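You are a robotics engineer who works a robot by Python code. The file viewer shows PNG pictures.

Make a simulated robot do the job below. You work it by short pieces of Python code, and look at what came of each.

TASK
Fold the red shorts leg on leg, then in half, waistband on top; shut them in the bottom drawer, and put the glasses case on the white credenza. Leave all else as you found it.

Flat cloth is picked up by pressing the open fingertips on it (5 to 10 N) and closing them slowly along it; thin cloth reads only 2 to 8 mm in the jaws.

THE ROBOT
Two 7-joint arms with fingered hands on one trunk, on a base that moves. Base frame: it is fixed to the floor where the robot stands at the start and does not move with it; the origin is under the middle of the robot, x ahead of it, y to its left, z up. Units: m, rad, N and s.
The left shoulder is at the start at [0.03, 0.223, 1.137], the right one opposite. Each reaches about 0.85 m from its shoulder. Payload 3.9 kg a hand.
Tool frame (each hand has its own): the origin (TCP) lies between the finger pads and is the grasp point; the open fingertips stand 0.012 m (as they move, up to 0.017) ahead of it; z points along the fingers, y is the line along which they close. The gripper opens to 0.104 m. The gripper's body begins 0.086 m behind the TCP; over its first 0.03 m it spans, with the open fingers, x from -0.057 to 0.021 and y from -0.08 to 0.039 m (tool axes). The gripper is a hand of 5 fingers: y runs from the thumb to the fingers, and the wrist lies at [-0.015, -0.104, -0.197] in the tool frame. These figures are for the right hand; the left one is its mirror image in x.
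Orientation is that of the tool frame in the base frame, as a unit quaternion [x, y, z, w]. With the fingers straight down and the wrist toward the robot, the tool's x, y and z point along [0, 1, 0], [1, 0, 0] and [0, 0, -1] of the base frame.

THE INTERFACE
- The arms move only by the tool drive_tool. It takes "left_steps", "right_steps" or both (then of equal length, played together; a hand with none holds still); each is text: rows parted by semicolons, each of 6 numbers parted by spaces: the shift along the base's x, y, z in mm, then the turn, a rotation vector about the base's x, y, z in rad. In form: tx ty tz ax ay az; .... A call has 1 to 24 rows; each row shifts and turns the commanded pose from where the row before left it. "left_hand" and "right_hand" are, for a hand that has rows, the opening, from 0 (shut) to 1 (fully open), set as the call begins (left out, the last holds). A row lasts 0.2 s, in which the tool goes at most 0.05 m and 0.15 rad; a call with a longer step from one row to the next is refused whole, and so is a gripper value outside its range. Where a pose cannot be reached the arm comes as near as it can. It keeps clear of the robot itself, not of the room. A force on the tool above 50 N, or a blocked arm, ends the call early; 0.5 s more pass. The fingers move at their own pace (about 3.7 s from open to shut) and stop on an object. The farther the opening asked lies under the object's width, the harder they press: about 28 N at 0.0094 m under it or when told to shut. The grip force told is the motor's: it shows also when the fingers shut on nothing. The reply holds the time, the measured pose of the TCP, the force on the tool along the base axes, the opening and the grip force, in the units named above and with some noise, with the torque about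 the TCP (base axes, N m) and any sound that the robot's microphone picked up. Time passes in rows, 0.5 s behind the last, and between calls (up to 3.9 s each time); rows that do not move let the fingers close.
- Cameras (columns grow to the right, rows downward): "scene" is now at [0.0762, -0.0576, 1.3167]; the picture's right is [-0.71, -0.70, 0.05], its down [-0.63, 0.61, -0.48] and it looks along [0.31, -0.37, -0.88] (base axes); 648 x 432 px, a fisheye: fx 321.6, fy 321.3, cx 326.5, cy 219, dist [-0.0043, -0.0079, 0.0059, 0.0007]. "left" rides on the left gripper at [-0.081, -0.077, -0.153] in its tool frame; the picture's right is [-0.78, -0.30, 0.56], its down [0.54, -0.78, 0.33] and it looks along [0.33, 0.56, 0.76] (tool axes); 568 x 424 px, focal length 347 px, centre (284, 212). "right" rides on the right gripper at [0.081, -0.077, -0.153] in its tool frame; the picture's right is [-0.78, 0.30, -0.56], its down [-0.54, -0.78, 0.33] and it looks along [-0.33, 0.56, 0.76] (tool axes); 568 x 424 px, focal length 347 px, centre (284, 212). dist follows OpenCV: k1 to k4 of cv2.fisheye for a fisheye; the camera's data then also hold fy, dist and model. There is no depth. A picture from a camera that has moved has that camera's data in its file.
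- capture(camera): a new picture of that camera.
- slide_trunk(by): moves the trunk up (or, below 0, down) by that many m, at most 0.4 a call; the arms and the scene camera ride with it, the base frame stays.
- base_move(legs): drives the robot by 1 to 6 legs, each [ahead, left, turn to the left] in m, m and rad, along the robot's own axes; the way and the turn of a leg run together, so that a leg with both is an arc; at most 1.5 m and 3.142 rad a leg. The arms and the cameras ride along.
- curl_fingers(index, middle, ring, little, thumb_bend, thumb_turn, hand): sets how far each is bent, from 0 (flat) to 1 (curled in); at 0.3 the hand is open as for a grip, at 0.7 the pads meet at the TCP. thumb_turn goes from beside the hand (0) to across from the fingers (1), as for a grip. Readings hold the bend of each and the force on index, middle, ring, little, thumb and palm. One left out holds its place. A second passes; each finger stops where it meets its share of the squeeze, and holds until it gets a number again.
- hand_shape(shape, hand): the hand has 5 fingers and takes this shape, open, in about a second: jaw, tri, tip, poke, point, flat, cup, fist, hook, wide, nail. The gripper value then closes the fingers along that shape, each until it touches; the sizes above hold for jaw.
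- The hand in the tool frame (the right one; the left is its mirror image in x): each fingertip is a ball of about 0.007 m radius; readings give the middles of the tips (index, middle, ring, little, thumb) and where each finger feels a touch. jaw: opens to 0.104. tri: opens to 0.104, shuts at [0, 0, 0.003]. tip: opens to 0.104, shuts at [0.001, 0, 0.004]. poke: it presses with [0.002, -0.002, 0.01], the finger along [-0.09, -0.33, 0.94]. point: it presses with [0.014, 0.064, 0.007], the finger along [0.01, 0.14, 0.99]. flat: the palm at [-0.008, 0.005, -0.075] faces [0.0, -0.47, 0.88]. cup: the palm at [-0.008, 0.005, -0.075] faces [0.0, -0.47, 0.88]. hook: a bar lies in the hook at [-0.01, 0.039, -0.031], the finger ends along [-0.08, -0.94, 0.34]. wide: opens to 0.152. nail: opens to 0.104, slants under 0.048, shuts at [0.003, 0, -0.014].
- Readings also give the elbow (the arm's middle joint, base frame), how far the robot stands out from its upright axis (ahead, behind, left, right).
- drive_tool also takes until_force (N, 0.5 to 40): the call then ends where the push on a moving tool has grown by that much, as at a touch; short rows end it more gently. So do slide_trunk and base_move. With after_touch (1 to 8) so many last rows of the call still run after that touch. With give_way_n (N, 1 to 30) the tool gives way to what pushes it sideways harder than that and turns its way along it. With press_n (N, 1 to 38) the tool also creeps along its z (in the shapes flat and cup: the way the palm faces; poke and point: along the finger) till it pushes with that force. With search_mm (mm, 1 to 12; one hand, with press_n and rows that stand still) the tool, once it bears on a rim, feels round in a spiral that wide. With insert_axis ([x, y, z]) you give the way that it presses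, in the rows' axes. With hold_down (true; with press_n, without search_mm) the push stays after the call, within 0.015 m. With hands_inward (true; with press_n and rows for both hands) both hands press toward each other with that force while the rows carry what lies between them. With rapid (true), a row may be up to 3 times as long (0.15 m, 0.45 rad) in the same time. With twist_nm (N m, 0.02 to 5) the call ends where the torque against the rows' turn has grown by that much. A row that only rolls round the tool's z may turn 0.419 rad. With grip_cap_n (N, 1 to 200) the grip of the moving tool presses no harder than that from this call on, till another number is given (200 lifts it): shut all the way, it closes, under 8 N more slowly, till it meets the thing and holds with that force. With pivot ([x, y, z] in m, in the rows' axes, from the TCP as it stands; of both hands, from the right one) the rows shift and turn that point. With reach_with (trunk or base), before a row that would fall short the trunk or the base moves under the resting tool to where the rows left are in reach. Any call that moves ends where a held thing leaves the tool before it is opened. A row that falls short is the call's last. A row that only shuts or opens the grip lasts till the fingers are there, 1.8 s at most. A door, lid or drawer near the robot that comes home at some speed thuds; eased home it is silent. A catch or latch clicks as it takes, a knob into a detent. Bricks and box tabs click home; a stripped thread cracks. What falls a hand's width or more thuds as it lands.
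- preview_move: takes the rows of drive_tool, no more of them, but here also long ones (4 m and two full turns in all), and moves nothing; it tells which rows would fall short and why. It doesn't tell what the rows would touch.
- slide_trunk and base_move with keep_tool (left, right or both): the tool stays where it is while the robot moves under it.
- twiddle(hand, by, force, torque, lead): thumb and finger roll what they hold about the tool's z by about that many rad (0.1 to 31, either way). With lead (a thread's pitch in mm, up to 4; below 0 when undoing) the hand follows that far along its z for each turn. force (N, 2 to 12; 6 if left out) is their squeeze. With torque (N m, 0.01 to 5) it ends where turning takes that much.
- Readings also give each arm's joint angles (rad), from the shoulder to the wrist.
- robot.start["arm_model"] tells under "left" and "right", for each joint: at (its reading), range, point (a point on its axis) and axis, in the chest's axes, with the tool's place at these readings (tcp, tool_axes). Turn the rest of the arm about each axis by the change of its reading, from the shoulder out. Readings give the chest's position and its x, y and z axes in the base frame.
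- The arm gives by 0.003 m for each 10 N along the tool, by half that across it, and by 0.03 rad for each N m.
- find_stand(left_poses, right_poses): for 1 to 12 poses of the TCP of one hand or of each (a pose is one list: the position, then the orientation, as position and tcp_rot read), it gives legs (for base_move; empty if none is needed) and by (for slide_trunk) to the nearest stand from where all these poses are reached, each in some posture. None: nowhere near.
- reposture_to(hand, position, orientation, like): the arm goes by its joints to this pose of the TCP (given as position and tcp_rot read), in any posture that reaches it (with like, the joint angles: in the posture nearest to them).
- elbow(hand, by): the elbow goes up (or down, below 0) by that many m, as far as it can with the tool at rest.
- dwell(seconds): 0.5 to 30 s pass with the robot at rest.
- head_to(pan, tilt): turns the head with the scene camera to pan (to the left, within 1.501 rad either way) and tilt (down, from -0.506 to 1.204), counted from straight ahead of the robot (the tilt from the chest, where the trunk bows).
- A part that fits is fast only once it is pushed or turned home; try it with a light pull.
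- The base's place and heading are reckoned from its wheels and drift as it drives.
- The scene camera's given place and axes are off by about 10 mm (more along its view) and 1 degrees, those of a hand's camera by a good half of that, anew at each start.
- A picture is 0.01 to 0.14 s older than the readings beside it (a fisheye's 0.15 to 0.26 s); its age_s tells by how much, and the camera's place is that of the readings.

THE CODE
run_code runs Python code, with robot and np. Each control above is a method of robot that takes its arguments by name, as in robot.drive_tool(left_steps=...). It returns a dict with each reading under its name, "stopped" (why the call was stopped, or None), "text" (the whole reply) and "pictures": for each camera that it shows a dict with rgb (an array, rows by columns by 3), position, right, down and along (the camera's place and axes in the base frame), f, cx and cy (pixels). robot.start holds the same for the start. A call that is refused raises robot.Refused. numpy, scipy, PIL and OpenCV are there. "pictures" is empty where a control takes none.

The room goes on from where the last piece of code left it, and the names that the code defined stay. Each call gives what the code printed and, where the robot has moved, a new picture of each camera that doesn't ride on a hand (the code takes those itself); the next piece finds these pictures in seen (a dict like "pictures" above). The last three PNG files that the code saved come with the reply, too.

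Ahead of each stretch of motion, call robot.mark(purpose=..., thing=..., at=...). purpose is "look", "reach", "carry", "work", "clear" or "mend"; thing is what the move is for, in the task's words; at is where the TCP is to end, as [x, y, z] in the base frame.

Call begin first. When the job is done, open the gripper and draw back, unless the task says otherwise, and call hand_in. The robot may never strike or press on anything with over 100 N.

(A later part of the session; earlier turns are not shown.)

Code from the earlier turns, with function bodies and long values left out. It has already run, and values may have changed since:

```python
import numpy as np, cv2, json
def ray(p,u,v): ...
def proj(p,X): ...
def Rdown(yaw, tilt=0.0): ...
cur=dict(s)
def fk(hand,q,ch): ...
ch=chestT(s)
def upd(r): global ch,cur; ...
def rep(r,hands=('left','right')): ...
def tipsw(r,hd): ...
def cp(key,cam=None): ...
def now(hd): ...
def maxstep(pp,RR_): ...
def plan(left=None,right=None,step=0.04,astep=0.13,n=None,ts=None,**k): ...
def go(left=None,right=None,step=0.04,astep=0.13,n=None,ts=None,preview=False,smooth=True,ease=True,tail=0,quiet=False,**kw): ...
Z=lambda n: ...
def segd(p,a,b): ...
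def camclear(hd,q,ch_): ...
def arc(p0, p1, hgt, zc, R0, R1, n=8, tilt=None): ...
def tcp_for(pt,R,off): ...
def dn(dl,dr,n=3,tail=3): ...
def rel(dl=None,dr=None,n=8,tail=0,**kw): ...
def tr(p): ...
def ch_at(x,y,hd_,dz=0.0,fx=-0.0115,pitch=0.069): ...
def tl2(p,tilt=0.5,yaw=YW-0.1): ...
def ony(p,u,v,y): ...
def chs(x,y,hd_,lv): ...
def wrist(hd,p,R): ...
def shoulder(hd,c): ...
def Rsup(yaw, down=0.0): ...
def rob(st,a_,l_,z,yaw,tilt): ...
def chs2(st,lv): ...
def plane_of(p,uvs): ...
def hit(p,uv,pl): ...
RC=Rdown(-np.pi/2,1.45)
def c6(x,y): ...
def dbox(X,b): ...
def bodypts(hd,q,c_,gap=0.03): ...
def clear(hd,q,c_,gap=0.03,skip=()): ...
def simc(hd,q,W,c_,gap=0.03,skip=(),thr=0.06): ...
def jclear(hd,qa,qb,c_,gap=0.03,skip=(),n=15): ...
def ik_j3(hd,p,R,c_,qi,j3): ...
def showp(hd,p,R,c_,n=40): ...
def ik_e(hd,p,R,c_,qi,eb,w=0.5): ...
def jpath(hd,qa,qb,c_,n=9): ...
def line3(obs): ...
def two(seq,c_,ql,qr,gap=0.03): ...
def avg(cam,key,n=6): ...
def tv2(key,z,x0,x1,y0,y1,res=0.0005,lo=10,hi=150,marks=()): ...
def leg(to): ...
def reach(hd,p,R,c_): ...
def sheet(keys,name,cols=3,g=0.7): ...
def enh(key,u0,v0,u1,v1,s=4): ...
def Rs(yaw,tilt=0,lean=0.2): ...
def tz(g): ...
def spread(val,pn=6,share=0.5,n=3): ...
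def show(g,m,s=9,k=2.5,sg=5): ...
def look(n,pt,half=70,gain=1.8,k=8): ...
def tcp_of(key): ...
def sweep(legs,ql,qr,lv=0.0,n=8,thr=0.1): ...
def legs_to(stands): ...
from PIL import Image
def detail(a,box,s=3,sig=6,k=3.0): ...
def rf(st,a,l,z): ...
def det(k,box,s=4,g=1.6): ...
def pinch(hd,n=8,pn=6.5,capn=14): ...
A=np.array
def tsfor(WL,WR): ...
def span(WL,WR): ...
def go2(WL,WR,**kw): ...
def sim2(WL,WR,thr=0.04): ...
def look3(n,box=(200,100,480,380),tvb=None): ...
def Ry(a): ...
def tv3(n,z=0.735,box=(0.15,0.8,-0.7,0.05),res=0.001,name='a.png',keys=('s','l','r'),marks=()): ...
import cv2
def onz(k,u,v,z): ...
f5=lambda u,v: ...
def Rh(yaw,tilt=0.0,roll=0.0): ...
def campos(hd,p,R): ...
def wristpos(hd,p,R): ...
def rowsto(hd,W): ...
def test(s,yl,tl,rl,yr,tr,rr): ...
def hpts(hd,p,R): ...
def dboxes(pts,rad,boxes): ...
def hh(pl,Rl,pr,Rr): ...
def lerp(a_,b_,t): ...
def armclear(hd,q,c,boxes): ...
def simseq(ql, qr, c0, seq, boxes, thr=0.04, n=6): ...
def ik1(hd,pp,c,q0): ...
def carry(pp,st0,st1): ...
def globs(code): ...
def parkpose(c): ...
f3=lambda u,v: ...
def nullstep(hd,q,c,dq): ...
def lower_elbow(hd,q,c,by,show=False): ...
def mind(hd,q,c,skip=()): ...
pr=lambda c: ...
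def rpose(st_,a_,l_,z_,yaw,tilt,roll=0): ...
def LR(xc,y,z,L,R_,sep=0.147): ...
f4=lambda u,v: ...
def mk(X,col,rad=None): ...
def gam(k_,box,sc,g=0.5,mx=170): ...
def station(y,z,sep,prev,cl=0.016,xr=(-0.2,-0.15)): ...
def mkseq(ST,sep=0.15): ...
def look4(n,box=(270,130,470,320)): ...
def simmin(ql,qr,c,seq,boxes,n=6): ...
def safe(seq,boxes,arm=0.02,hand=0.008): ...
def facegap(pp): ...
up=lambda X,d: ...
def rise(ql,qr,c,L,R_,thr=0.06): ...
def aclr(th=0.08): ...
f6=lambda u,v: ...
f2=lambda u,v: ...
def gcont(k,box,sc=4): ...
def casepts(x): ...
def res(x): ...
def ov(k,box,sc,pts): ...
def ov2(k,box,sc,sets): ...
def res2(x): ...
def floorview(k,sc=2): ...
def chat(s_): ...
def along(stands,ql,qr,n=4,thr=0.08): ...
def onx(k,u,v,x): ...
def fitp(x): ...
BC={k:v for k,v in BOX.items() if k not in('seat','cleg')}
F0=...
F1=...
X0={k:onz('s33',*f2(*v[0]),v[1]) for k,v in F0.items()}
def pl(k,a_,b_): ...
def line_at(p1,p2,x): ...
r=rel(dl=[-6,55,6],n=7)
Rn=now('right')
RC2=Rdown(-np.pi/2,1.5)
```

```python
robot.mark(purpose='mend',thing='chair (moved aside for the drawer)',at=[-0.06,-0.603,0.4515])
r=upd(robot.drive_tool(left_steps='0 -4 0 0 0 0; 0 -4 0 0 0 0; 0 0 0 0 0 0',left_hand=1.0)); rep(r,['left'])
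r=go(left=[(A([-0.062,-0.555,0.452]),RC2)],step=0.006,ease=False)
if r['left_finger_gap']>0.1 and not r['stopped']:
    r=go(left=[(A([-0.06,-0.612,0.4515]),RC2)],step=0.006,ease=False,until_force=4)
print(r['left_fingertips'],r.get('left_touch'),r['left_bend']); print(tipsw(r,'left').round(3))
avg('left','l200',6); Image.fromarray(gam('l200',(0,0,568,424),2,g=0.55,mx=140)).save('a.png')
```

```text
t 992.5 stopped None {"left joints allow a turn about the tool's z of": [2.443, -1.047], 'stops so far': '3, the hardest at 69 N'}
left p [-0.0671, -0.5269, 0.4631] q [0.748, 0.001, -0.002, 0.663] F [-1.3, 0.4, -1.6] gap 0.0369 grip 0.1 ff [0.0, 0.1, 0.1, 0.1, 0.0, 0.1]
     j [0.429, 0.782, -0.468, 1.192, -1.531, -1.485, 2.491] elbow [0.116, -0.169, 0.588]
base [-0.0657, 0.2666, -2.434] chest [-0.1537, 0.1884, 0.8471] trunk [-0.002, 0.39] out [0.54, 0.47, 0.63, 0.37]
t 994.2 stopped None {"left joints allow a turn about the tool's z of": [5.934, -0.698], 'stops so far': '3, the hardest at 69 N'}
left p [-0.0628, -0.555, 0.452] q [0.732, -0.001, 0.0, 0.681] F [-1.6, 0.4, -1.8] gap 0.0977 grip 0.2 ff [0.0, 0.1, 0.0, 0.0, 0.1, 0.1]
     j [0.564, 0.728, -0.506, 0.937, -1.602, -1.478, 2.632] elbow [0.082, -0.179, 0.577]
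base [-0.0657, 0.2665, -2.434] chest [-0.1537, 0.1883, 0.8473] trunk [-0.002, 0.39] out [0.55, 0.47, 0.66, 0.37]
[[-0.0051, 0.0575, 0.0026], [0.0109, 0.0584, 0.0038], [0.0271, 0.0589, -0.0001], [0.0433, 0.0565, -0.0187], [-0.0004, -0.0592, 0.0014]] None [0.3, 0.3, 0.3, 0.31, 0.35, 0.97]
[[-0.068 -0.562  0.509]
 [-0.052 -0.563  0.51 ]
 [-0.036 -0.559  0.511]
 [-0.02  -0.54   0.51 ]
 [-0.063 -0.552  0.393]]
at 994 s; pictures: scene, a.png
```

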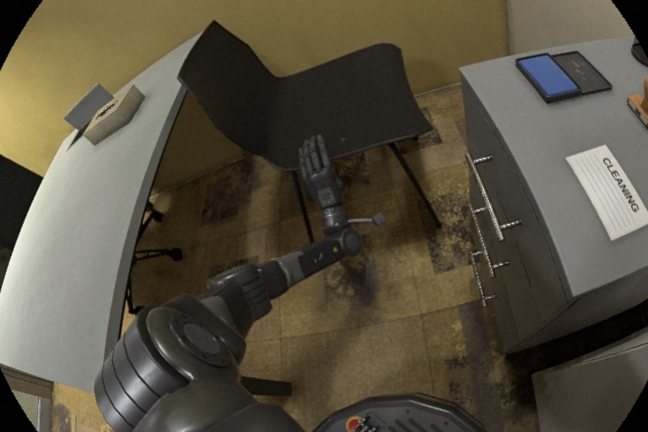

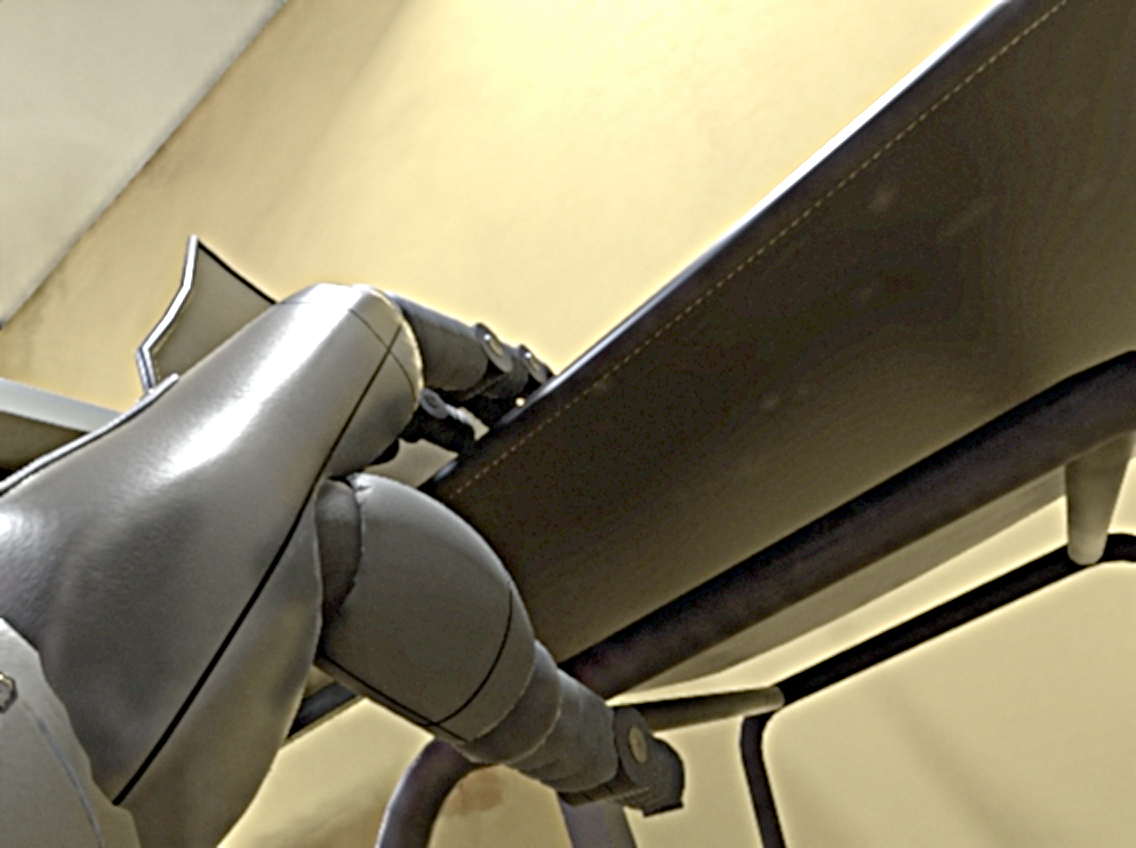

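```python
r=go(left=[(A([-0.06,-0.614,0.4515]),RC2)],step=0.006,ease=False,until_force=4)
print(r['left_fingertips'],r.get('left_touch'),r['left_bend'],r['left_wrist_torque']); print(tipsw(r,'left').round(3))
avg('left','l201',6); Image.fromarray(gam('l201',(0,0,568,424),2,g=0.55,mx=140)).save('a.png')
```

```text
t 998.7 stopped stopped in row 8 (left hand): the force on the tool changed by as much as was asked; the commanded pose now lies on the row's line, as far along as the tool got {'left_touch': [None, None, None, [0.0472, 0.0196, -0.0676], None], "left joints allow a turn about the tool's z of": [2.094, -0.524], 'stops so far': '3, the hardest at 69 N', 'stopped in row 8 (left hand)': "the force on the tool changed by as much as was asked; the commanded pose now lies on the row's line, as far along as the tool got"}
left p [-0.0607, -0.589, 0.4517] q [0.733, -0.001, 0.001, 0.681] F [-1.2, 2.9, -0.4] gap 0.0977 grip 0.1 ff [0.0, 0.0, 0.1, 1.2, 0.0, 1.8]
     j [0.686, 0.705, -0.531, 0.747, -1.63, -1.422, 2.733] elbow [0.055, -0.195, 0.577]
base [-0.0657, 0.2665, -2.434] chest [-0.1537, 0.1885, 0.8473] trunk [-0.002, 0.39] out [0.57, 0.47, 0.68, 0.37]
[[-0.0051, 0.0575, 0.0026], [0.0109, 0.0584, 0.0038], [0.0271, 0.0589, -0.0001], [0.0433, 0.0565, -0.0187], [-0.0004, -0.0592, 0.0014]] [None, None, None, [0.0472, 0.0196, -0.0676], None] [0.3, 0.3, 0.3, 0.31, 0.35, 0.97] [-0.18, 0.07, 0.22]
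[[-0.066 -0.596  0.509]
 [-0.05  -0.597  0.51 ]
 [-0.034 -0.593  0.511]
 [-0.018 -0.575  0.51 ]
 [-0.061 -0.586  0.393]]
at 999 s; pictures: scene, a.png
```

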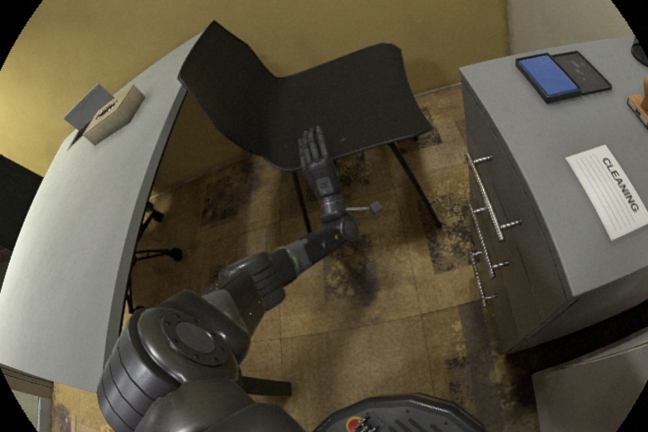

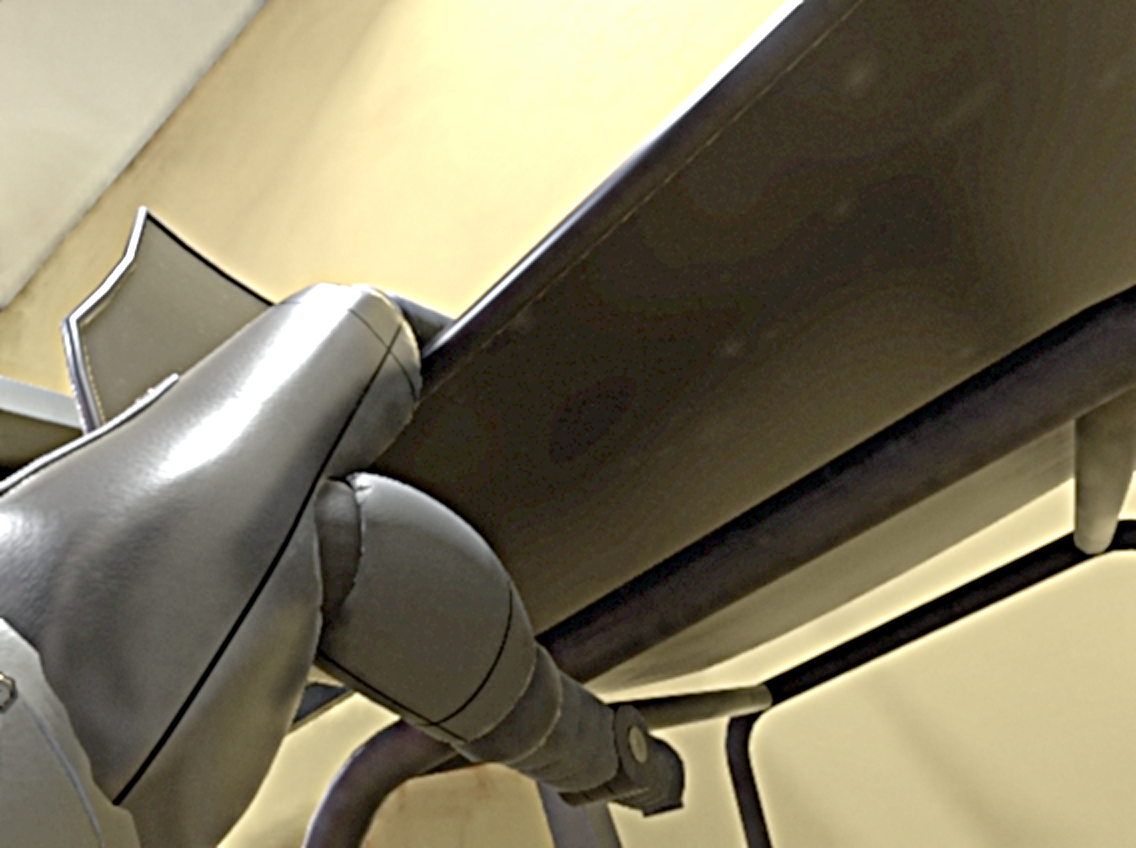

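```python
p_,R_=now('left'); pv=A([0.0,0.0196,-0.0676]); PV=p_+R_@pv; print(PV.round(4))
for t_ in(1.58,1.63,1.68):
    Rt=Rdown(-np.pi/2,t_); T=(PV-Rt@pv,Rt)
    q=ik1('left',T,ch,A(cur['left_joint angles'])); 
    yt=(0.408-T[0][2]-0.002*Rt[2,2])/Rt[2,1]
    print(t_,T[0].round(4),q.round(2),'err %.4f'%np.linalg.norm(fk('left',q,ch)[0]-T[0]),'thumb y_t %.3f'%yt,(T[0]+Rt@A([0,yt,0.002])).round(4))
    go(left=[T],preview=True)
# tube from the hand views at different heights
def pl2(k,a_,b_): return pl(k,(a_[0]/2,a_[1]/2),(b_[0]/2,b_[1]/2))
for k,(a_,b_) in {'l201':((600,643),(1000,405)),'l198':((600,700),(1000,497)),'l200':((650,650),(1000,462)),'l197':((700,700),(1040,528))}.items():
    n_,d_=pl2(k,a_,b_); print(k,[round((d_-n_[0]*-0.09-n_[1]*y_)/n_[2],4) for y_ in(-0.58,-0.59,-0.60)])
```

```text
[-0.0608 -0.523   0.4762]
1.58 [-0.0608 -0.5908  0.4572] [ 0.77  0.66 -0.56  0.58 -1.69 -1.5   2.82] err 0.0000 thumb y_t -0.049 [-0.0608 -0.5933  0.408 ]
1 rows: ['every row is in reach']
1.63 [-0.0608 -0.5917  0.4606] [ 0.84  0.61 -0.59  0.43 -1.72 -1.55  2.9 ] err 0.0000 thumb y_t -0.053 [-0.0608 -0.5968  0.408 ]
2 rows: ['every row is in reach']
1.68 [-0.0608 -0.5924  0.4641] [ 0.9   0.62 -0.77  0.37 -1.58 -1.62  2.92] err 0.0027 thumb y_t -0.057 [-0.0608 -0.6005  0.408 ]
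2 rows: ['every row is in reach']
l201 [np.float64(0.4233), np.float64(0.426), np.float64(0.4288)]
l198 [np.float64(0.4232), np.float64(0.4245), np.float64(0.4259)]
l200 [np.float64(0.4234), np.float64(0.4255), np.float64(0.4277)]
l197 [np.float64(0.4271), np.float64(0.4279), np.float64(0.4286)]
at 1001 s; pictures: scene
```

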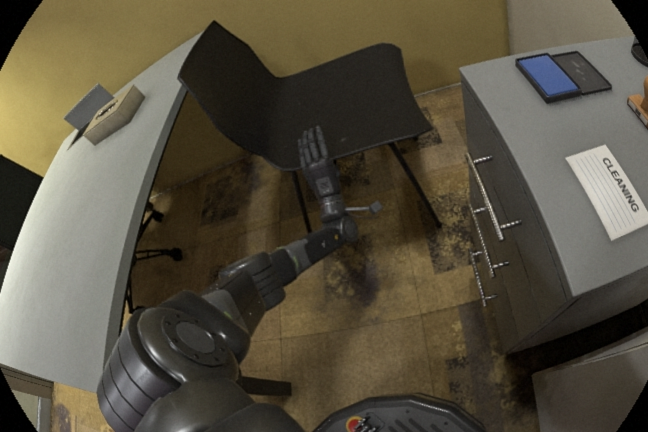

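```python
Rt=Rdown(-np.pi/2,1.62); T=(PV-Rt@pv+[0,0,-0.001],Rt)
r=go(left=[T],astep=0.04,ease=False)
print(r.get('left_touch'))
r=upd(robot.curl_fingers(index=0.9,middle=0.9,ring=0.9,little=0.9,thumb_bend=0.7,hand='left')); rep(r,['left'])
print(r['left_fingertips'],r.get('left_touch'),r['left_bend'],r['left_wrist_torque']); print(tipsw(r,'left').round(3))
avg('left','l202',6); Image.fromarray(gam('l202',(0,0,568,424),2,g=0.55,mx=140)).save('a.png')
```

```text
t 1004.3 stopped None {'left_touch': [None, None, None, [0.0479, 0.0201, -0.0706], None], "left joints allow a turn about the tool's z of": [5.934, 0.0], 'stops so far': '3, the hardest at 69 N'}
left p [-0.0605, -0.5912, 0.4587] q [0.691, -0.002, -0.001, 0.723] F [-1.2, 4.9, 2.1] gap 0.0973 grip 0.0 ff [0.0, 0.0, 0.1, 3.2, 0.0, 3.1]
     j [0.834, 0.618, -0.581, 0.442, -1.726, -1.539, 2.901] elbow [0.009, -0.204, 0.572]
base [-0.0657, 0.2665, -2.434] chest [-0.1538, 0.1889, 0.8474] trunk [-0.002, 0.39] out [0.57, 0.47, 0.68, 0.37]
[None, None, None, [0.0479, 0.0201, -0.0706], None]
t 1005.5 stopped None {'left_mean force': [0.11, 8.82, 3.79], 'left_touch': [[-0.0107, 0.023, -0.0704], [0.0108, 0.0065, -0.0036], [0.0277, 0.0073, -0.0037], [0.0478, 0.0205, -0.0701], [-0.0037, -0.0389, -0.0037]], 'right_mean force': [1.09, -0.07, -0.3], 'stops so far': '3, the hardest at 69 N'}
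left p [-0.0606, -0.5912, 0.4554] q [0.704, -0.006, 0.005, 0.71] F [0.7, 11.8, 7.8] gap 0.0403 grip 33.7 ff [15.0, 3.7, 4.7, 12.2, 22.4, 9.1]
     j [0.794, 0.642, -0.572, 0.52, -1.707, -1.499, 2.848] elbow [0.022, -0.201, 0.573]
base [-0.0657, 0.2666, -2.434] chest [-0.1536, 0.1901, 0.8476] trunk [-0.002, 0.39] out [0.57, 0.47, 0.68, 0.37]
[[-0.0081, 0.0109, 0.0044], [0.0093, 0.0118, -0.0034], [0.0274, 0.0126, -0.0008], [0.0445, 0.0499, -0.0148], [-0.0032, -0.0449, 0.0051]] [[-0.0107, 0.023, -0.0704], [0.0108, 0.0065, -0.0036], [0.0277, 0.0073, -0.0037], [0.0478, 0.0205, -0.0701], [-0.0037, -0.0389, -0.0037]] [0.66, 0.71, 0.68, 0.39, 0.35, 0.98] [1.23, -0.4, 0.28]
[[-0.069 -0.595  0.466]
 [-0.051 -0.588  0.467]
 [-0.033 -0.59   0.468]
 [-0.017 -0.576  0.506]
 [-0.063 -0.597  0.411]]
at 1006 s; pictures: scene, a.png
```

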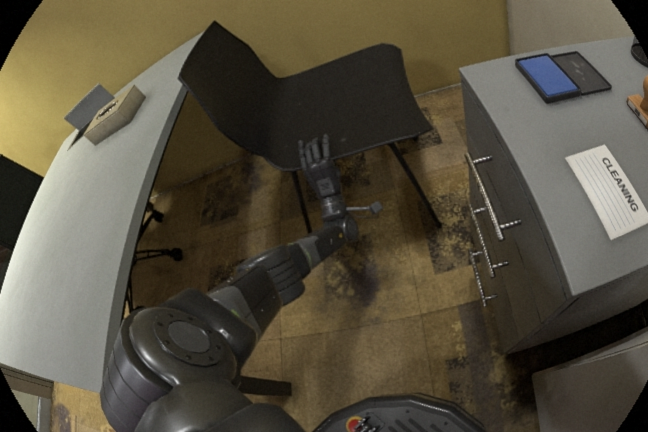

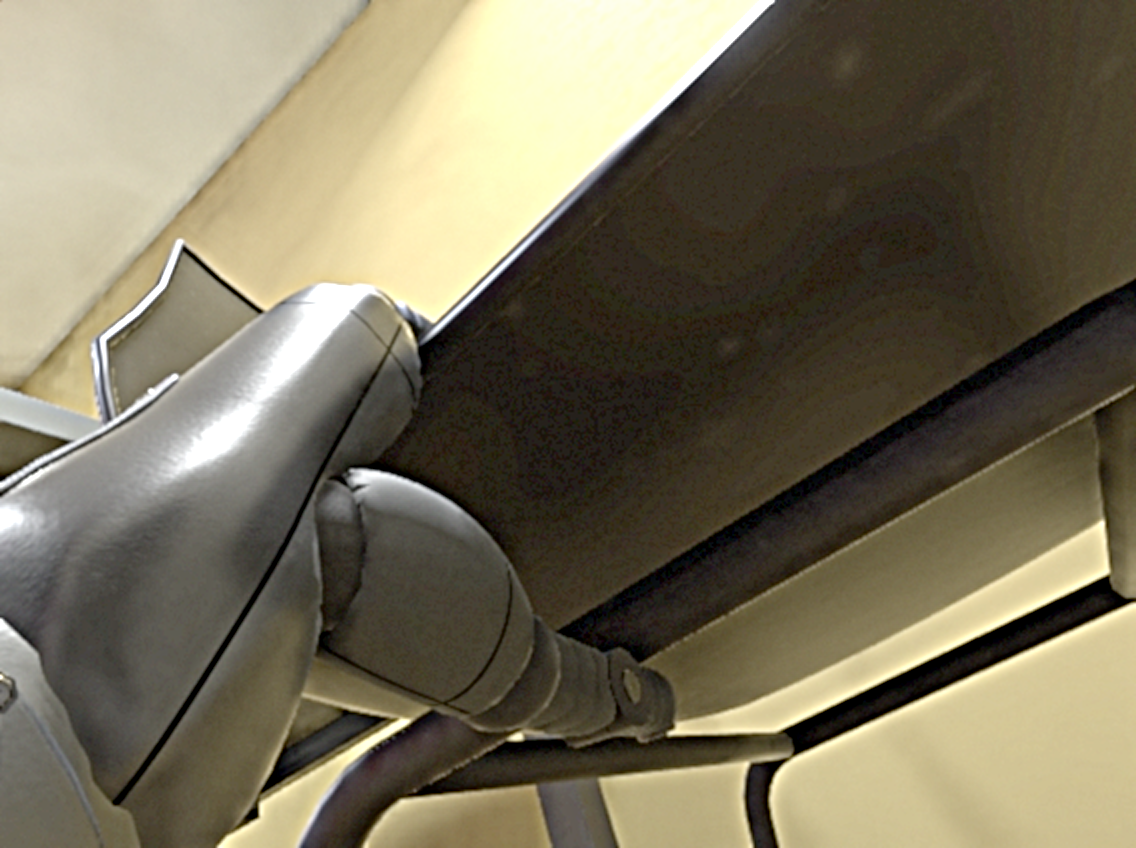

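```python
robot.mark(purpose='work',thing='chair (moved aside for the drawer)',at=[-0.081,-0.394,0.464])
r=upd(robot.drive_tool(left_steps='0 4 3 0 0 0; 0 4 3 0 0 0; -1 8 1 0 0 0; -1 8 0 0 0 0; -1 8 0 0 0 0; -1 8 0 0 0 0')); rep(r,['left'])
print(r['left_fingertips'],r['left_bend'],r['left_wrist_torque']); print(tipsw(r,'left').round(3))
avg('left','l203',6); Image.fromarray(np.hstack([gam(k,(0,0,568,424),1,g=0.55,mx=140) for k in('l202','l203')])).save('a.png')
```

```text
t 1007.2 stopped None {'left_touch': [[-0.0077, -0.0007, 0.0015], [0.0098, 0.001, -0.0072], [0.0279, 0.0021, -0.0054], None, [-0.0022, -0.0451, -0.0039]], "left joints allow a turn about the tool's z of": [5.76, -0.349], 'stops so far': '3, the hardest at 69 N'}
left p [-0.0635, -0.5561, 0.4616] q [0.691, -0.004, 0.001, 0.723] F [-0.8, -10.7, -13.3] gap 0.0397 grip 24.4 ff [8.5, 5.6, 5.9, 0.1, 29.2, 0.0]
     j [0.642, 0.689, -0.541, 0.789, -1.676, -1.578, 2.709] elbow [0.06, -0.185, 0.572]
base [-0.0657, 0.2665, -2.434] chest [-0.1537, 0.1862, 0.8471] trunk [-0.002, 0.39] out [0.55, 0.47, 0.65, 0.37]
[[-0.0059, 0.0029, 0.0022], [0.0102, 0.0064, -0.0061], [0.0278, 0.0065, -0.0034], [0.0445, 0.0465, -0.0145], [-0.0019, -0.0509, 0.0038]] [0.72, 0.73, 0.71, 0.42, 0.33, 0.98] [-0.4, -0.1, 0.11]
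[[-0.069 -0.558  0.465]
 [-0.053 -0.55   0.468]
 [-0.036 -0.553  0.468]
 [-0.019 -0.54   0.508]
 [-0.065 -0.562  0.411]]
at 1007 s; pictures: scene, a.png
```

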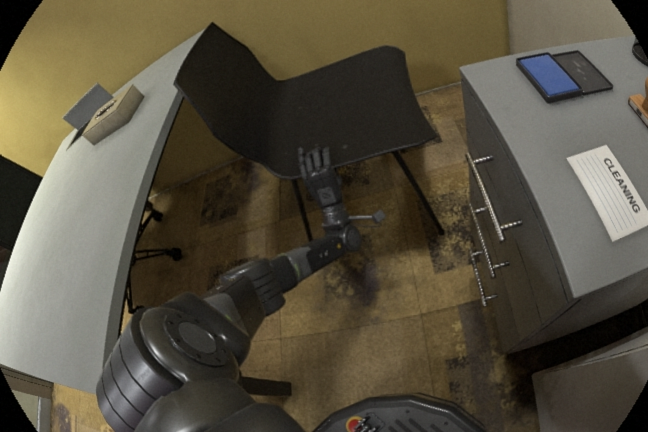

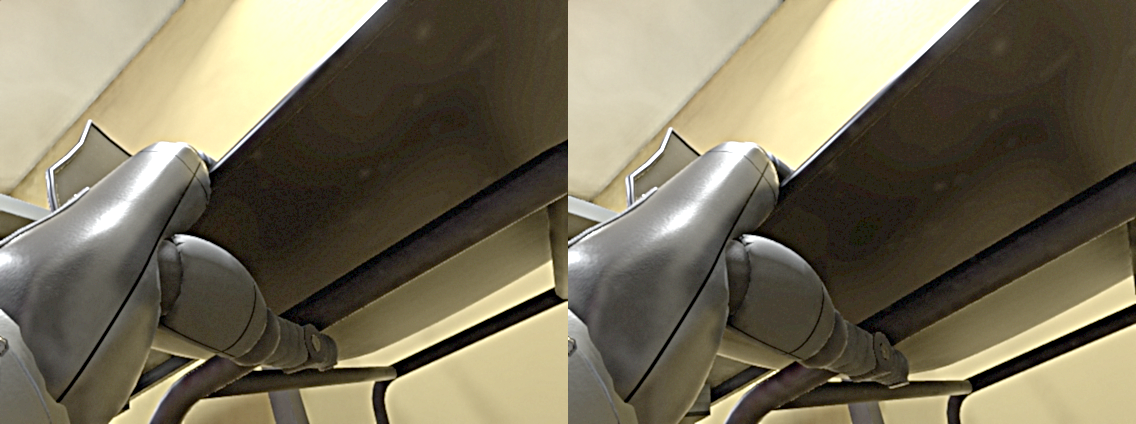

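```python
r=rel(dl=[-16,160,0],n=16); aclr(); print(r['left_fingertips'],r.get('left_touch'))
avg('scene','s204',10)
im=np.ascontiguousarray(gam('s204',(0,0,648,432),2,g=0.7))
for k,X in X0.items():
    u=(proj(cp('s204'),X+[-0.002,-0.003,0])[0]+0.5)*2; cv2.circle(im,(int(u[0]),int(u[1])),6,(255,0,0),1)
Image.fromarray(im).save('a.png')
```

```text
t 1010.8 stopped None {'left_touch': [[-0.0108, -0.0029, 0.001], [0.0085, -0.0006, -0.0089], [0.0267, -0.0009, -0.008], None, [0.0025, -0.0121, 0.0065]], "left joints allow a turn about the tool's z of": [4.887, -0.873], 'stops so far': '3, the hardest at 69 N'}
left p [-0.0762, -0.3974, 0.4679] q [0.689, 0.003, 0.001, 0.725] F [8.4, -10.3, 2.2] gap 0.0081 grip 17.9 ff [10.9, 5.5, 4.9, 0.0, 15.2, 0.0]
     j [0.253, 0.654, -0.476, 1.36, -1.78, -1.777, 2.356] elbow [0.132, -0.112, 0.567]
base [-0.0657, 0.2665, -2.434] chest [-0.153, 0.1885, 0.8473] trunk [-0.002, 0.39] out [0.46, 0.47, 0.52, 0.37]
{'left': {}, 'right': {}}
[[-0.0115, 0.0012, 0.001], [0.0092, 0.0045, -0.0072], [0.0274, 0.0029, -0.0055], [0.0445, 0.0465, -0.0145], [0.0033, -0.0172, 0.0049]] [[-0.0108, -0.0029, 0.001], [0.0085, -0.0006, -0.0089], [0.0267, -0.0009, -0.008], None, [0.0025, -0.0121, 0.0065]]
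at 1011 s; pictures: scene, a.png
```

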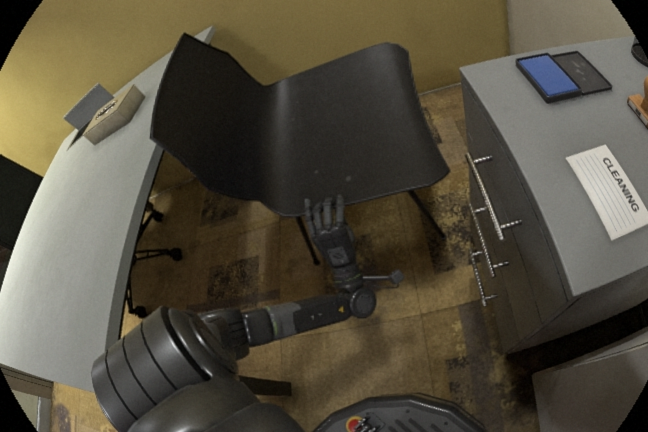

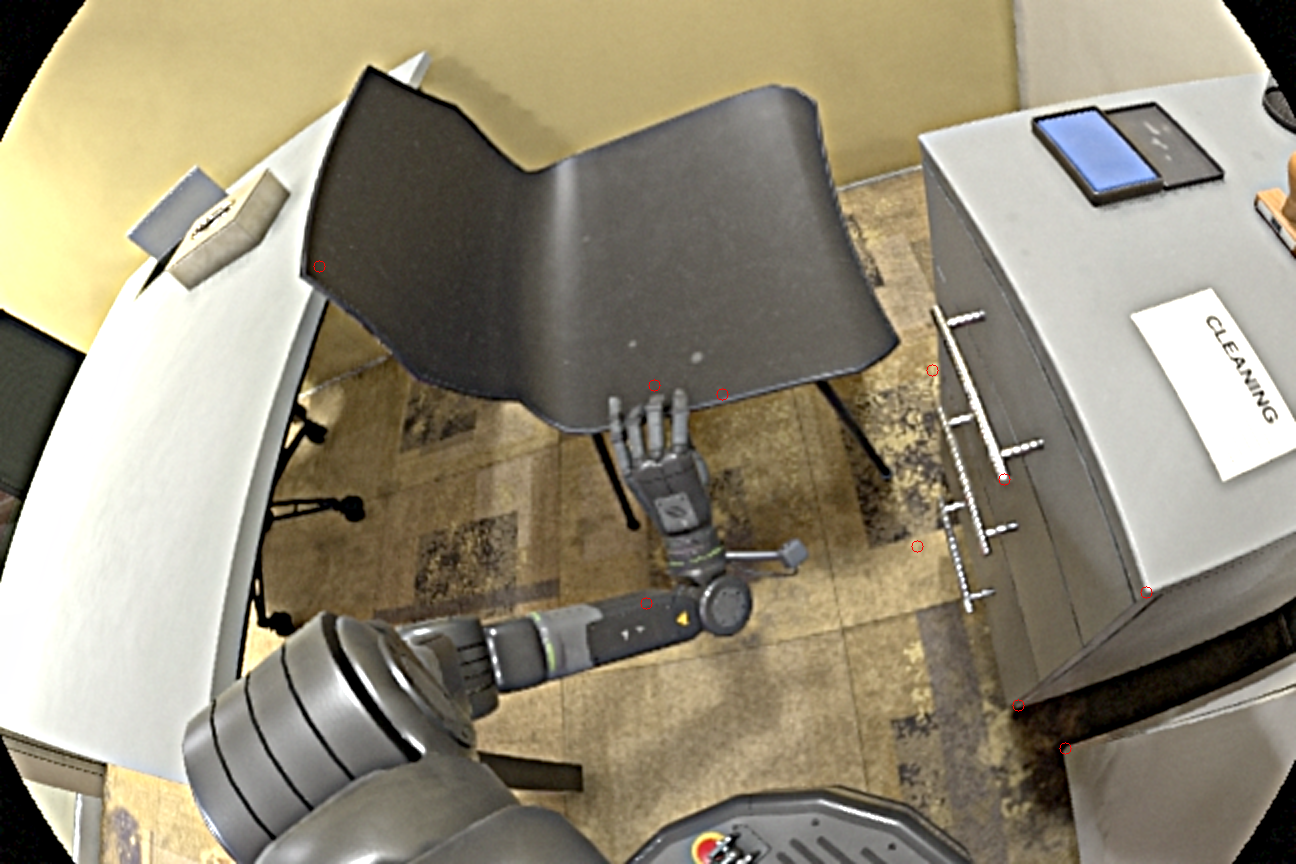

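```python
print([onz('s204',*f2(*uv),0).round(3) for uv in[(887,476),(633,524)]])
robot.mark(purpose='mend',thing='chair (moved aside for the drawer)',at=[-0.068,-0.48,0.47])
r=upd(robot.drive_tool(left_steps='; '.join(['1.0 -7 0.3 0 0 0']*8+['0.3 -4 0 0 0 0']*6))); rep(r,['left'])
print(r['left_fingertips'],r.get('left_touch'),r.get('heard'))
avg('scene','s205',10); avg('left','l205',6)
im=np.ascontiguousarray(gam('s205',(0,0,648,432),2,g=0.7))
Image.fromarray(im).save('a.png'); Image.fromarray(gam('l205',(0,0,568,424),2,g=0.55,mx=140)).save('b.png')
```

```text
[array([-0.298, -0.475,  0.   ]), array([ 0.173, -0.508,  0.   ])]
t 1013.9 stopped None {'left_touch': [[-0.0102, -0.0007, 0.0001], [0.0084, 0.0033, -0.0083], [0.0279, 0.0029, -0.0061], None, [0.0002, -0.01, 0.0067]], "left joints allow a turn about the tool's z of": [5.236, -0.698], 'stops so far': '3, the hardest at 69 N'}
left p [-0.072, -0.4719, 0.4739] q [0.688, -0.003, -0.003, 0.725] F [-4.3, -1.0, 10.5] gap 0.0068 grip 23.7 ff [12.2, 8.3, 9.8, 0.0, 17.3, 0.0]
     j [0.382, 0.696, -0.445, 1.185, -1.724, -1.66, 2.489] elbow [0.113, -0.144, 0.571]
base [-0.0656, 0.2667, -2.434] chest [-0.1538, 0.19, 0.8474] trunk [-0.002, 0.39] out [0.5, 0.47, 0.58, 0.37]
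[[-0.0104, 0.0031, 0.001], [0.0073, 0.0068, -0.0049], [0.0268, 0.006, -0.0036], [0.0445, 0.0465, -0.0145], [0.0, -0.0163, 0.0059]] [[-0.0102, -0.0007, 0.0001], [0.0084, 0.0033, -0.0083], [0.0279, 0.0029, -0.0061], None, [0.0002, -0.01, 0.0067]] None
at 1014 s; pictures: scene, a.png, b.png
```

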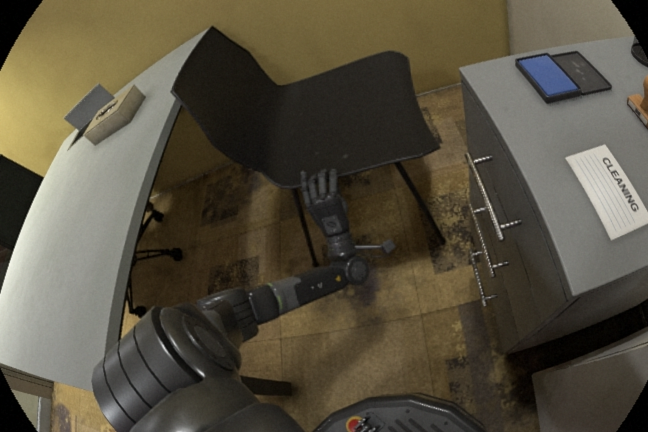

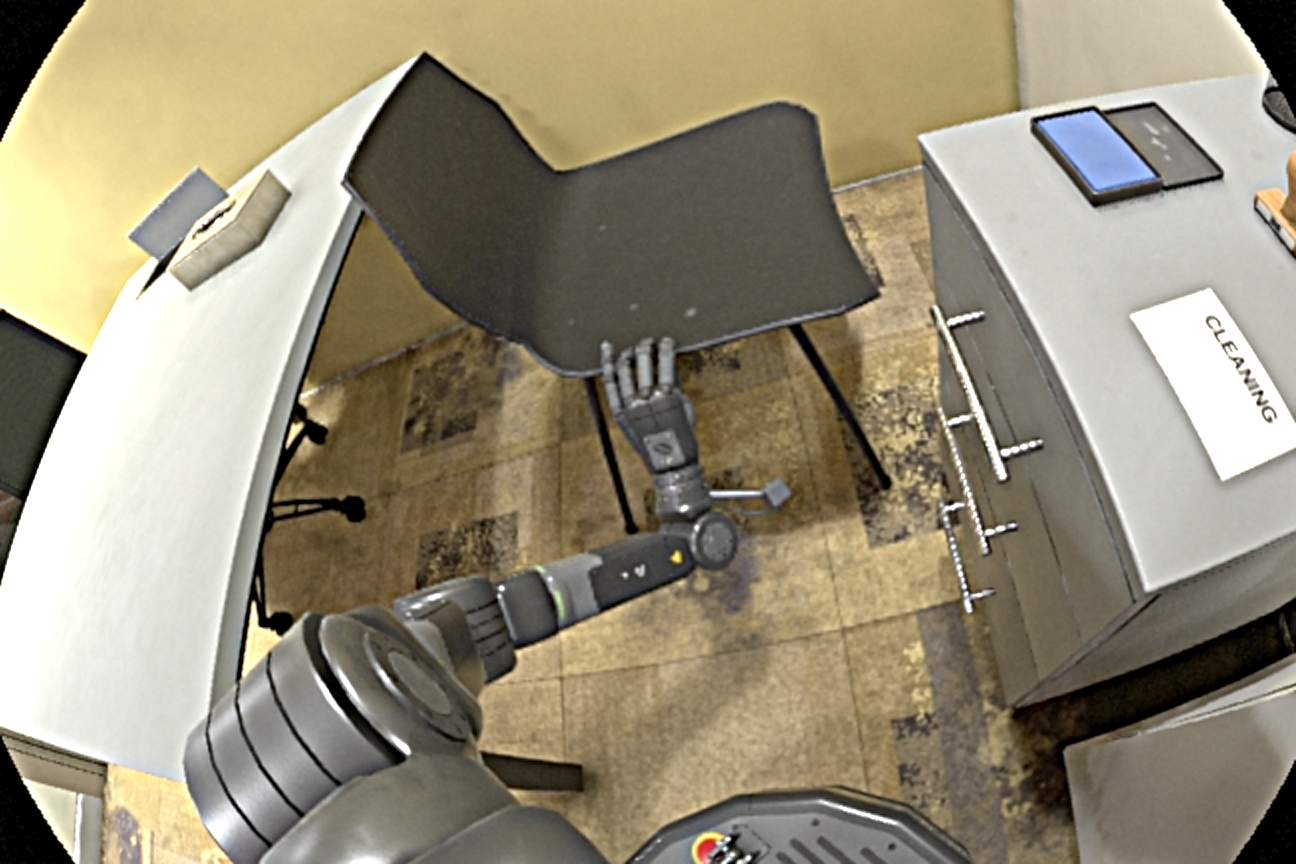

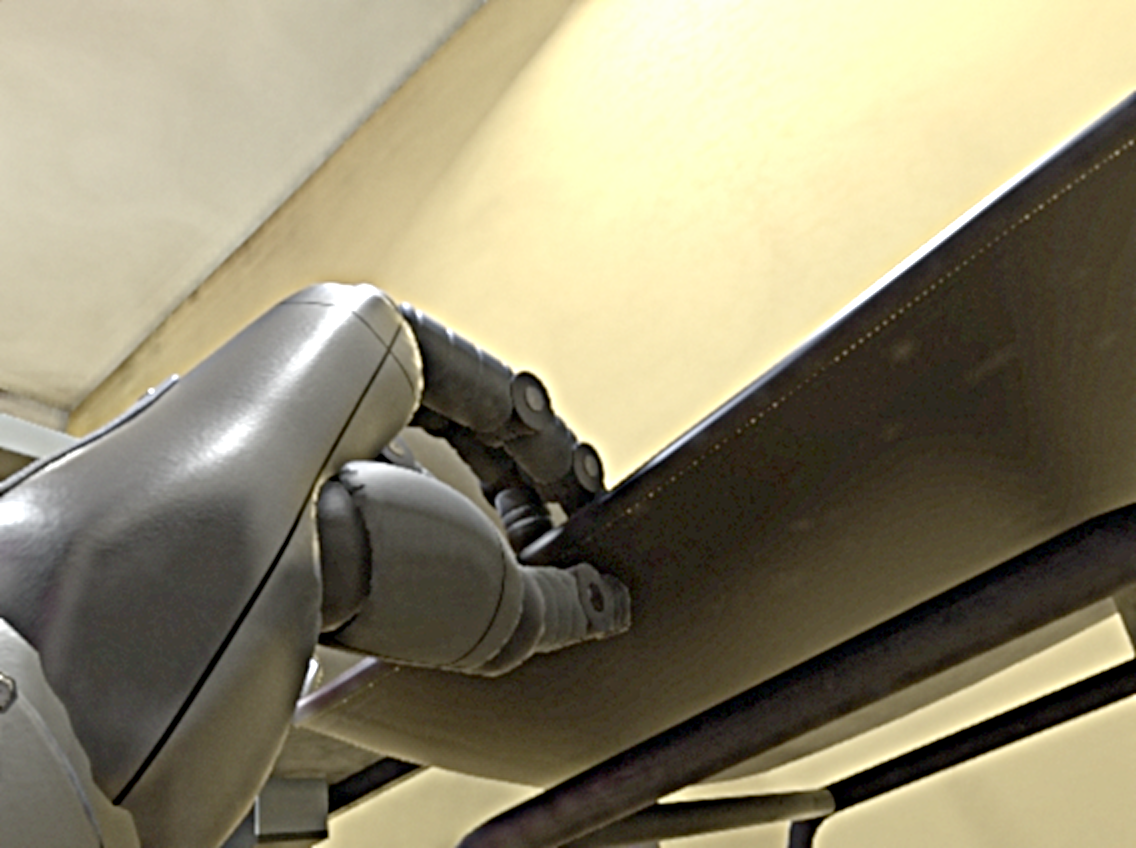

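```python
F2={'footR':(886,486),'footL':(631,528),'seatc':(879,291),'back':(344,183),'m1':(633,307),'m2':(691,312)}
for k in F2:
    b_=onz('s205',*f2(*F2[k]),F0[k][1]); print(k,b_.round(3),'to go',(X0[k]+[-0.002,-0.003,0]-b_).round(3),'moved',(b_-onz('s197',*f2(*F1[k]),F0[k][1])).round(3))
Rn=now('right'); Ra=Rdown(-np.pi/2,1.66); Rb=Rdown(-np.pi/2,1.71)
simseq(A(cur['left_joint angles']),A(cur['right_joint angles']),ch,[(None,(A([-0.066,-0.49,0.461]),Ra),Rn),(None,(A([-0.066,-0.535,0.461]),Ra),Rn),(None,(A([-0.066,-0.535,0.475]),Rb),Rn),(None,(A([-0.082,-0.395,0.475]),Rb),Rn),(None,(A([-0.082,-0.39,0.455]),Rdown(-np.pi/2,1.6)),Rn),(None,(A([-0.082,-0.30,0.455]),Rdown(-np.pi/2,1.45)),Rn)],BC,0.06);
```

```text
footR [-0.291 -0.458  0.   ] to go [-0.026  0.118  0.   ] moved [0.005 0.067 0.   ]
footL [ 0.178 -0.501  0.   ] to go [-0.022  0.153  0.   ] moved [-0.     0.051  0.   ]
seatc [-0.33  -0.477  0.455] to go [-0.022  0.123  0.   ] moved [-0.001  0.065  0.   ]
back [ 0.132 -0.527  0.81 ] to go [-0.025  0.144  0.   ] moved [-0.001  0.055  0.   ]
m1 [-0.034 -0.575  0.455] to go [-0.02   0.136  0.   ] moved [-0.001  0.061  0.   ]
m2 [-0.109 -0.533  0.455] to go [-0.021  0.134  0.   ] moved [-0.001  0.062  0.   ]
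   l [-0.066 -0.49   0.461] [ 0.48  0.65 -0.46  1.   -1.76 -1.68  2.59] mrg 0.33 err 0.000 elb [ 0.09 -0.15  0.56]
   r [-0.314  0.451  0.334] [-1.03  0.27  0.16  2.09  0.06  0.01  0.25] mrg 0.12 err 0.000 elb [-0.14  0.61  0.81]
      hh 0.678 {'rh:chand': 0.037}
   l [-0.066 -0.535  0.461] [ 0.62  0.64 -0.48  0.79 -1.76 -1.62  2.71] mrg 0.30 err 0.000 elb [ 0.06 -0.17  0.56]
   r [-0.314  0.451  0.334] [-1.03  0.27  0.16  2.09  0.06  0.01  0.25] mrg 0.12 err 0.000 elb [-0.14  0.61  0.81]
      hh 0.708 {'rh:chand': 0.037}
   l [-0.066 -0.535  0.475] [ 0.62  0.65 -0.47  0.79 -1.78 -1.65  2.7 ] mrg 0.30 err 0.000 elb [ 0.06 -0.18  0.56]
   r [-0.314  0.451  0.334] [-1.03  0.27  0.16  2.09  0.06  0.01  0.25] mrg 0.12 err 0.000 elb [-0.14  0.61  0.81]
      hh 0.744 {'rh:chand': 0.037}
   l [-0.082 -0.395  0.475] [ 0.3   0.63 -0.49  1.29 -1.85 -1.83  2.37] mrg 0.18 err 0.000 elb [ 0.12 -0.12  0.56]
   r [-0.314  0.451  0.334] [-1.03  0.27  0.16  2.09  0.06  0.01  0.25] mrg 0.12 err 0.000 elb [-0.14  0.61  0.81]
      hh 0.612 {'rh:chand': 0.037}
   l [-0.082 -0.39   0.455] [ 0.27  0.62 -0.5   1.33 -1.79 -1.77  2.36] mrg 0.23 err 0.000 elb [ 0.13 -0.11  0.56]
   r [-0.314  0.451  0.334] [-1.03  0.27  0.16  2.09  0.06  0.01  0.25] mrg 0.12 err 0.000 elb [-0.14  0.61  0.81]
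      hh 0.594 {'rh:chand': 0.037}
   l [-0.082 -0.3    0.455] [ 0.07  0.59 -0.55  1.63 -1.81 -1.81  2.18] mrg 0.20 err 0.000 elb [ 0.16 -0.07  0.57]
   r [-0.314  0.451  0.334] [-1.03  0.27  0.16  2.09  0.06  0.01  0.25] mrg 0.12 err 0.000 elb [-0.14  0.61  0.81]
      hh 0.488 {'rh:chand': 0.037}
at 1014 s; pictures: none, as the robot has not moved
```

```python
robot.mark(purpose='mend',thing='chair (moved aside for the drawer)',at=[-0.066,-0.533,0.461])
r=upd(robot.drive_tool(left_steps='0 0 0 0 0 0',left_hand=1.0)); rep(r,['left'])
r=go(left=[(A([-0.068,-0.495,0.461]),Ra)],step=0.005,ease=False)
if r['left_finger_gap']>0.09 and not r['stopped']:
    r=go(left=[(A([-0.066,-0.55,0.461]),Ra)],step=0.006,ease=False,until_force=3)
print(r['left_fingertips'],r.get('left_touch'),r['left_bend'],r['left_wrist_torque']); print(tipsw(r,'left').round(3))
avg('left','l206',6); Image.fromarray(gam('l206',(0,0,568,424),2,g=0.55,mx=140)).save('a.png')
```

```text
t 1014.6 stopped None {'left_mean force': [-2.95, -0.67, 7.56], 'left_touch': [[-0.0105, 0.0017, 0.0005], [0.0081, 0.0054, -0.0068], [0.0278, 0.0062, -0.0065], None, None], 'right_mean force': [1.07, -0.16, -0.17], "left joints allow a turn about the tool's z of": [5.236, -0.698], 'stops so far': '3, the hardest at 69 N'}
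left p [-0.0708, -0.4726, 0.4705] q [0.688, -0.001, -0.002, 0.725] F [-2.0, -0.7, 2.5] gap 0.0096 grip 0.0 ff [1.8, 1.4, 1.8, 0.1, 0.0, 0.0]
     j [0.387, 0.691, -0.447, 1.171, -1.724, -1.665, 2.496] elbow [0.111, -0.144, 0.569]
base [-0.0656, 0.2665, -2.434] chest [-0.1537, 0.1889, 0.8471] trunk [-0.002, 0.39] out [0.5, 0.47, 0.58, 0.37]
t 1016.2 stopped None {"left joints allow a turn about the tool's z of": [5.411, -0.524], 'stops so far': '3, the hardest at 69 N'}
left p [-0.0676, -0.494, 0.4588] q [0.677, 0.0, 0.001, 0.736] F [-1.6, 0.7, -2.1] gap 0.1008 grip 0.0 ff [0.0, 0.0, 0.0, 0.0, 0.0, 0.1]
     j [0.487, 0.653, -0.463, 0.979, -1.751, -1.67, 2.599] elbow [0.085, -0.152, 0.561]
base [-0.0657, 0.2665, -2.434] chest [-0.1537, 0.1884, 0.8473] trunk [-0.002, 0.39] out [0.51, 0.47, 0.6, 0.37]
t 1018.6 stopped stopped in row 9 (left hand): the force on the tool changed by as much as was asked; the commanded pose now lies on the row's line, as far along as the tool got {'left_touch': [None, None, None, [0.0464, 0.0213, -0.0658], None], "left joints allow a turn about the tool's z of": [5.585, -0.349], 'stops so far': '3, the hardest at 69 N', 'stopped in row 9 (left hand)': "the force on the tool changed by as much as was asked; the commanded pose now lies on the row's line, as far along as the tool got"}
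left p [-0.066, -0.532, 0.4605] q [0.675, 0.0, 0.001, 0.738] F [-1.7, 2.0, -1.2] gap 0.1008 grip 0.1 ff [0.0, 0.0, 0.0, 1.7, 0.0, 0.3]
     j [0.604, 0.642, -0.475, 0.803, -1.756, -1.625, 2.697] elbow [0.06, -0.171, 0.562]
base [-0.0657, 0.2665, -2.434] chest [-0.1538, 0.1886, 0.8472] trunk [-0.002, 0.39] out [0.54, 0.47, 0.63, 0.37]
[[-0.0066, 0.058, 0.0026], [0.011, 0.0586, 0.0037], [0.0281, 0.0598, 0.0004], [0.0433, 0.0562, -0.0194], [0.0, -0.0606, 0.0015]] [None, None, None, [0.0464, 0.0213, -0.0658], None] [0.31, 0.3, 0.3, 0.3, 0.3, 0.97] [-0.21, 0.1, 0.28]
[[-0.073 -0.529  0.518]
 [-0.055 -0.53   0.519]
 [-0.038 -0.527  0.52 ]
 [-0.023 -0.508  0.515]
 [-0.066 -0.539  0.4  ]]
at 1019 s; pictures: scene, a.png
```

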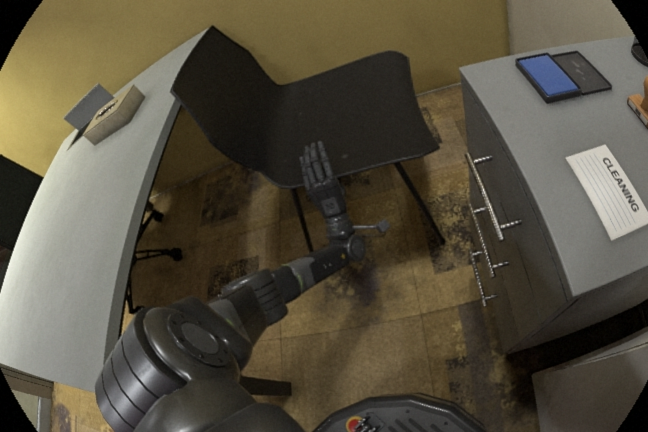

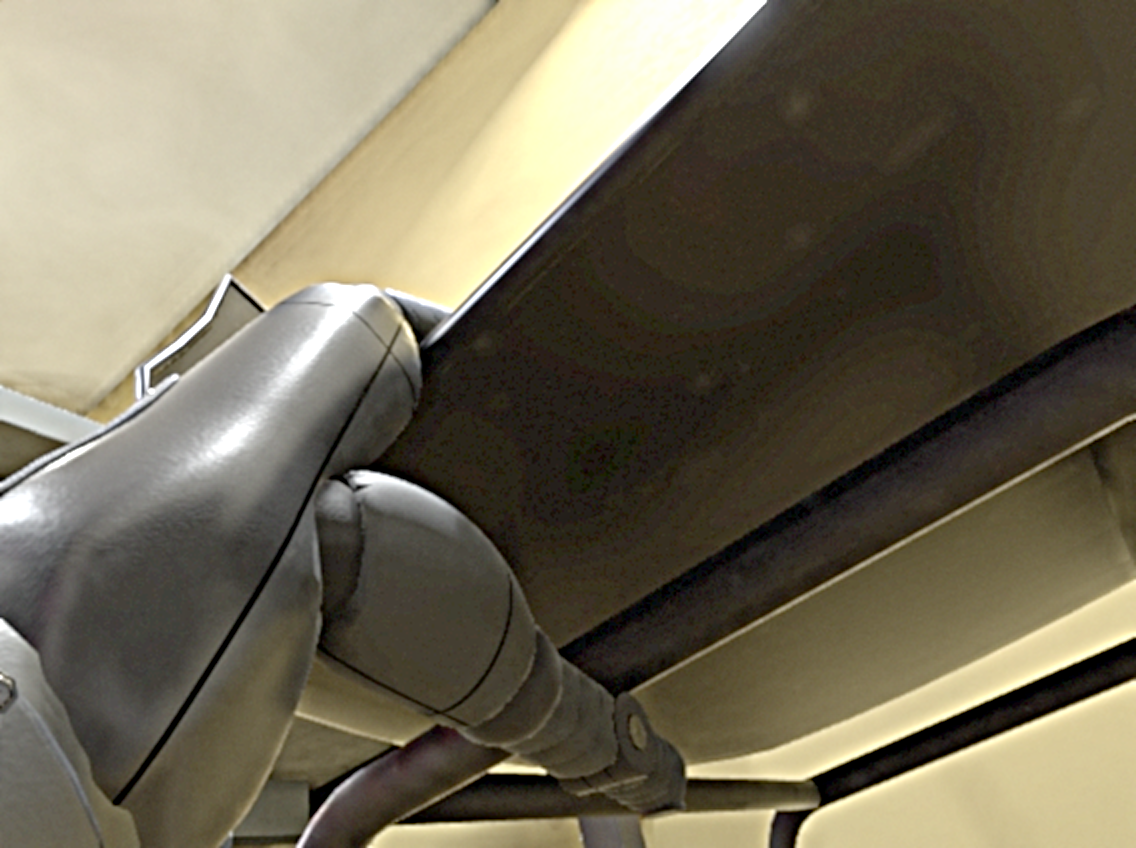

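```python
robot.mark(purpose='work',thing='chair (moved aside for the drawer)',at=[-0.088,-0.396,0.48])
r=go(left=[(A([-0.066,-0.533,0.474]),Rb)],step=0.003,ease=False,left_hand=0.84,tail=2)
print(r['left_fingertips'][4],r.get('left_touch'),r['left_wrist_torque']); print(tipsw(r,'left')[4].round(4))
```

```text
t 1020.5 stopped None {'left_mean force': [-1.25, 3.09, -13.19], 'left_touch': [None, None, None, None, [0.0003, -0.0521, -0.0093]], 'right_mean force': [0.96, -0.25, -0.2], "left joints allow a turn about the tool's z of": [5.585, -0.349], 'stops so far': '3, the hardest at 69 N'}
left p [-0.0664, -0.5328, 0.4686] q [0.659, 0.001, 0.001, 0.752] F [-1.1, 2.9, -17.1] gap 0.0877 grip 0.0 ff [0.1, 0.0, 0.0, 0.1, 14.9, 0.7]
     j [0.618, 0.646, -0.476, 0.789, -1.773, -1.656, 2.705] elbow [0.057, -0.173, 0.563]
base [-0.0657, 0.2665, -2.434] chest [-0.1538, 0.1867, 0.8468] trunk [-0.002, 0.39] out [0.54, 0.47, 0.63, 0.37]
[0.0, -0.0573, 0.0008] [None, None, None, None, [0.0003, -0.0521, -0.0093]] [-0.15, 0.14, 0.18]
[-0.0664 -0.5411  0.4119]
at 1021 s; pictures: scene
```

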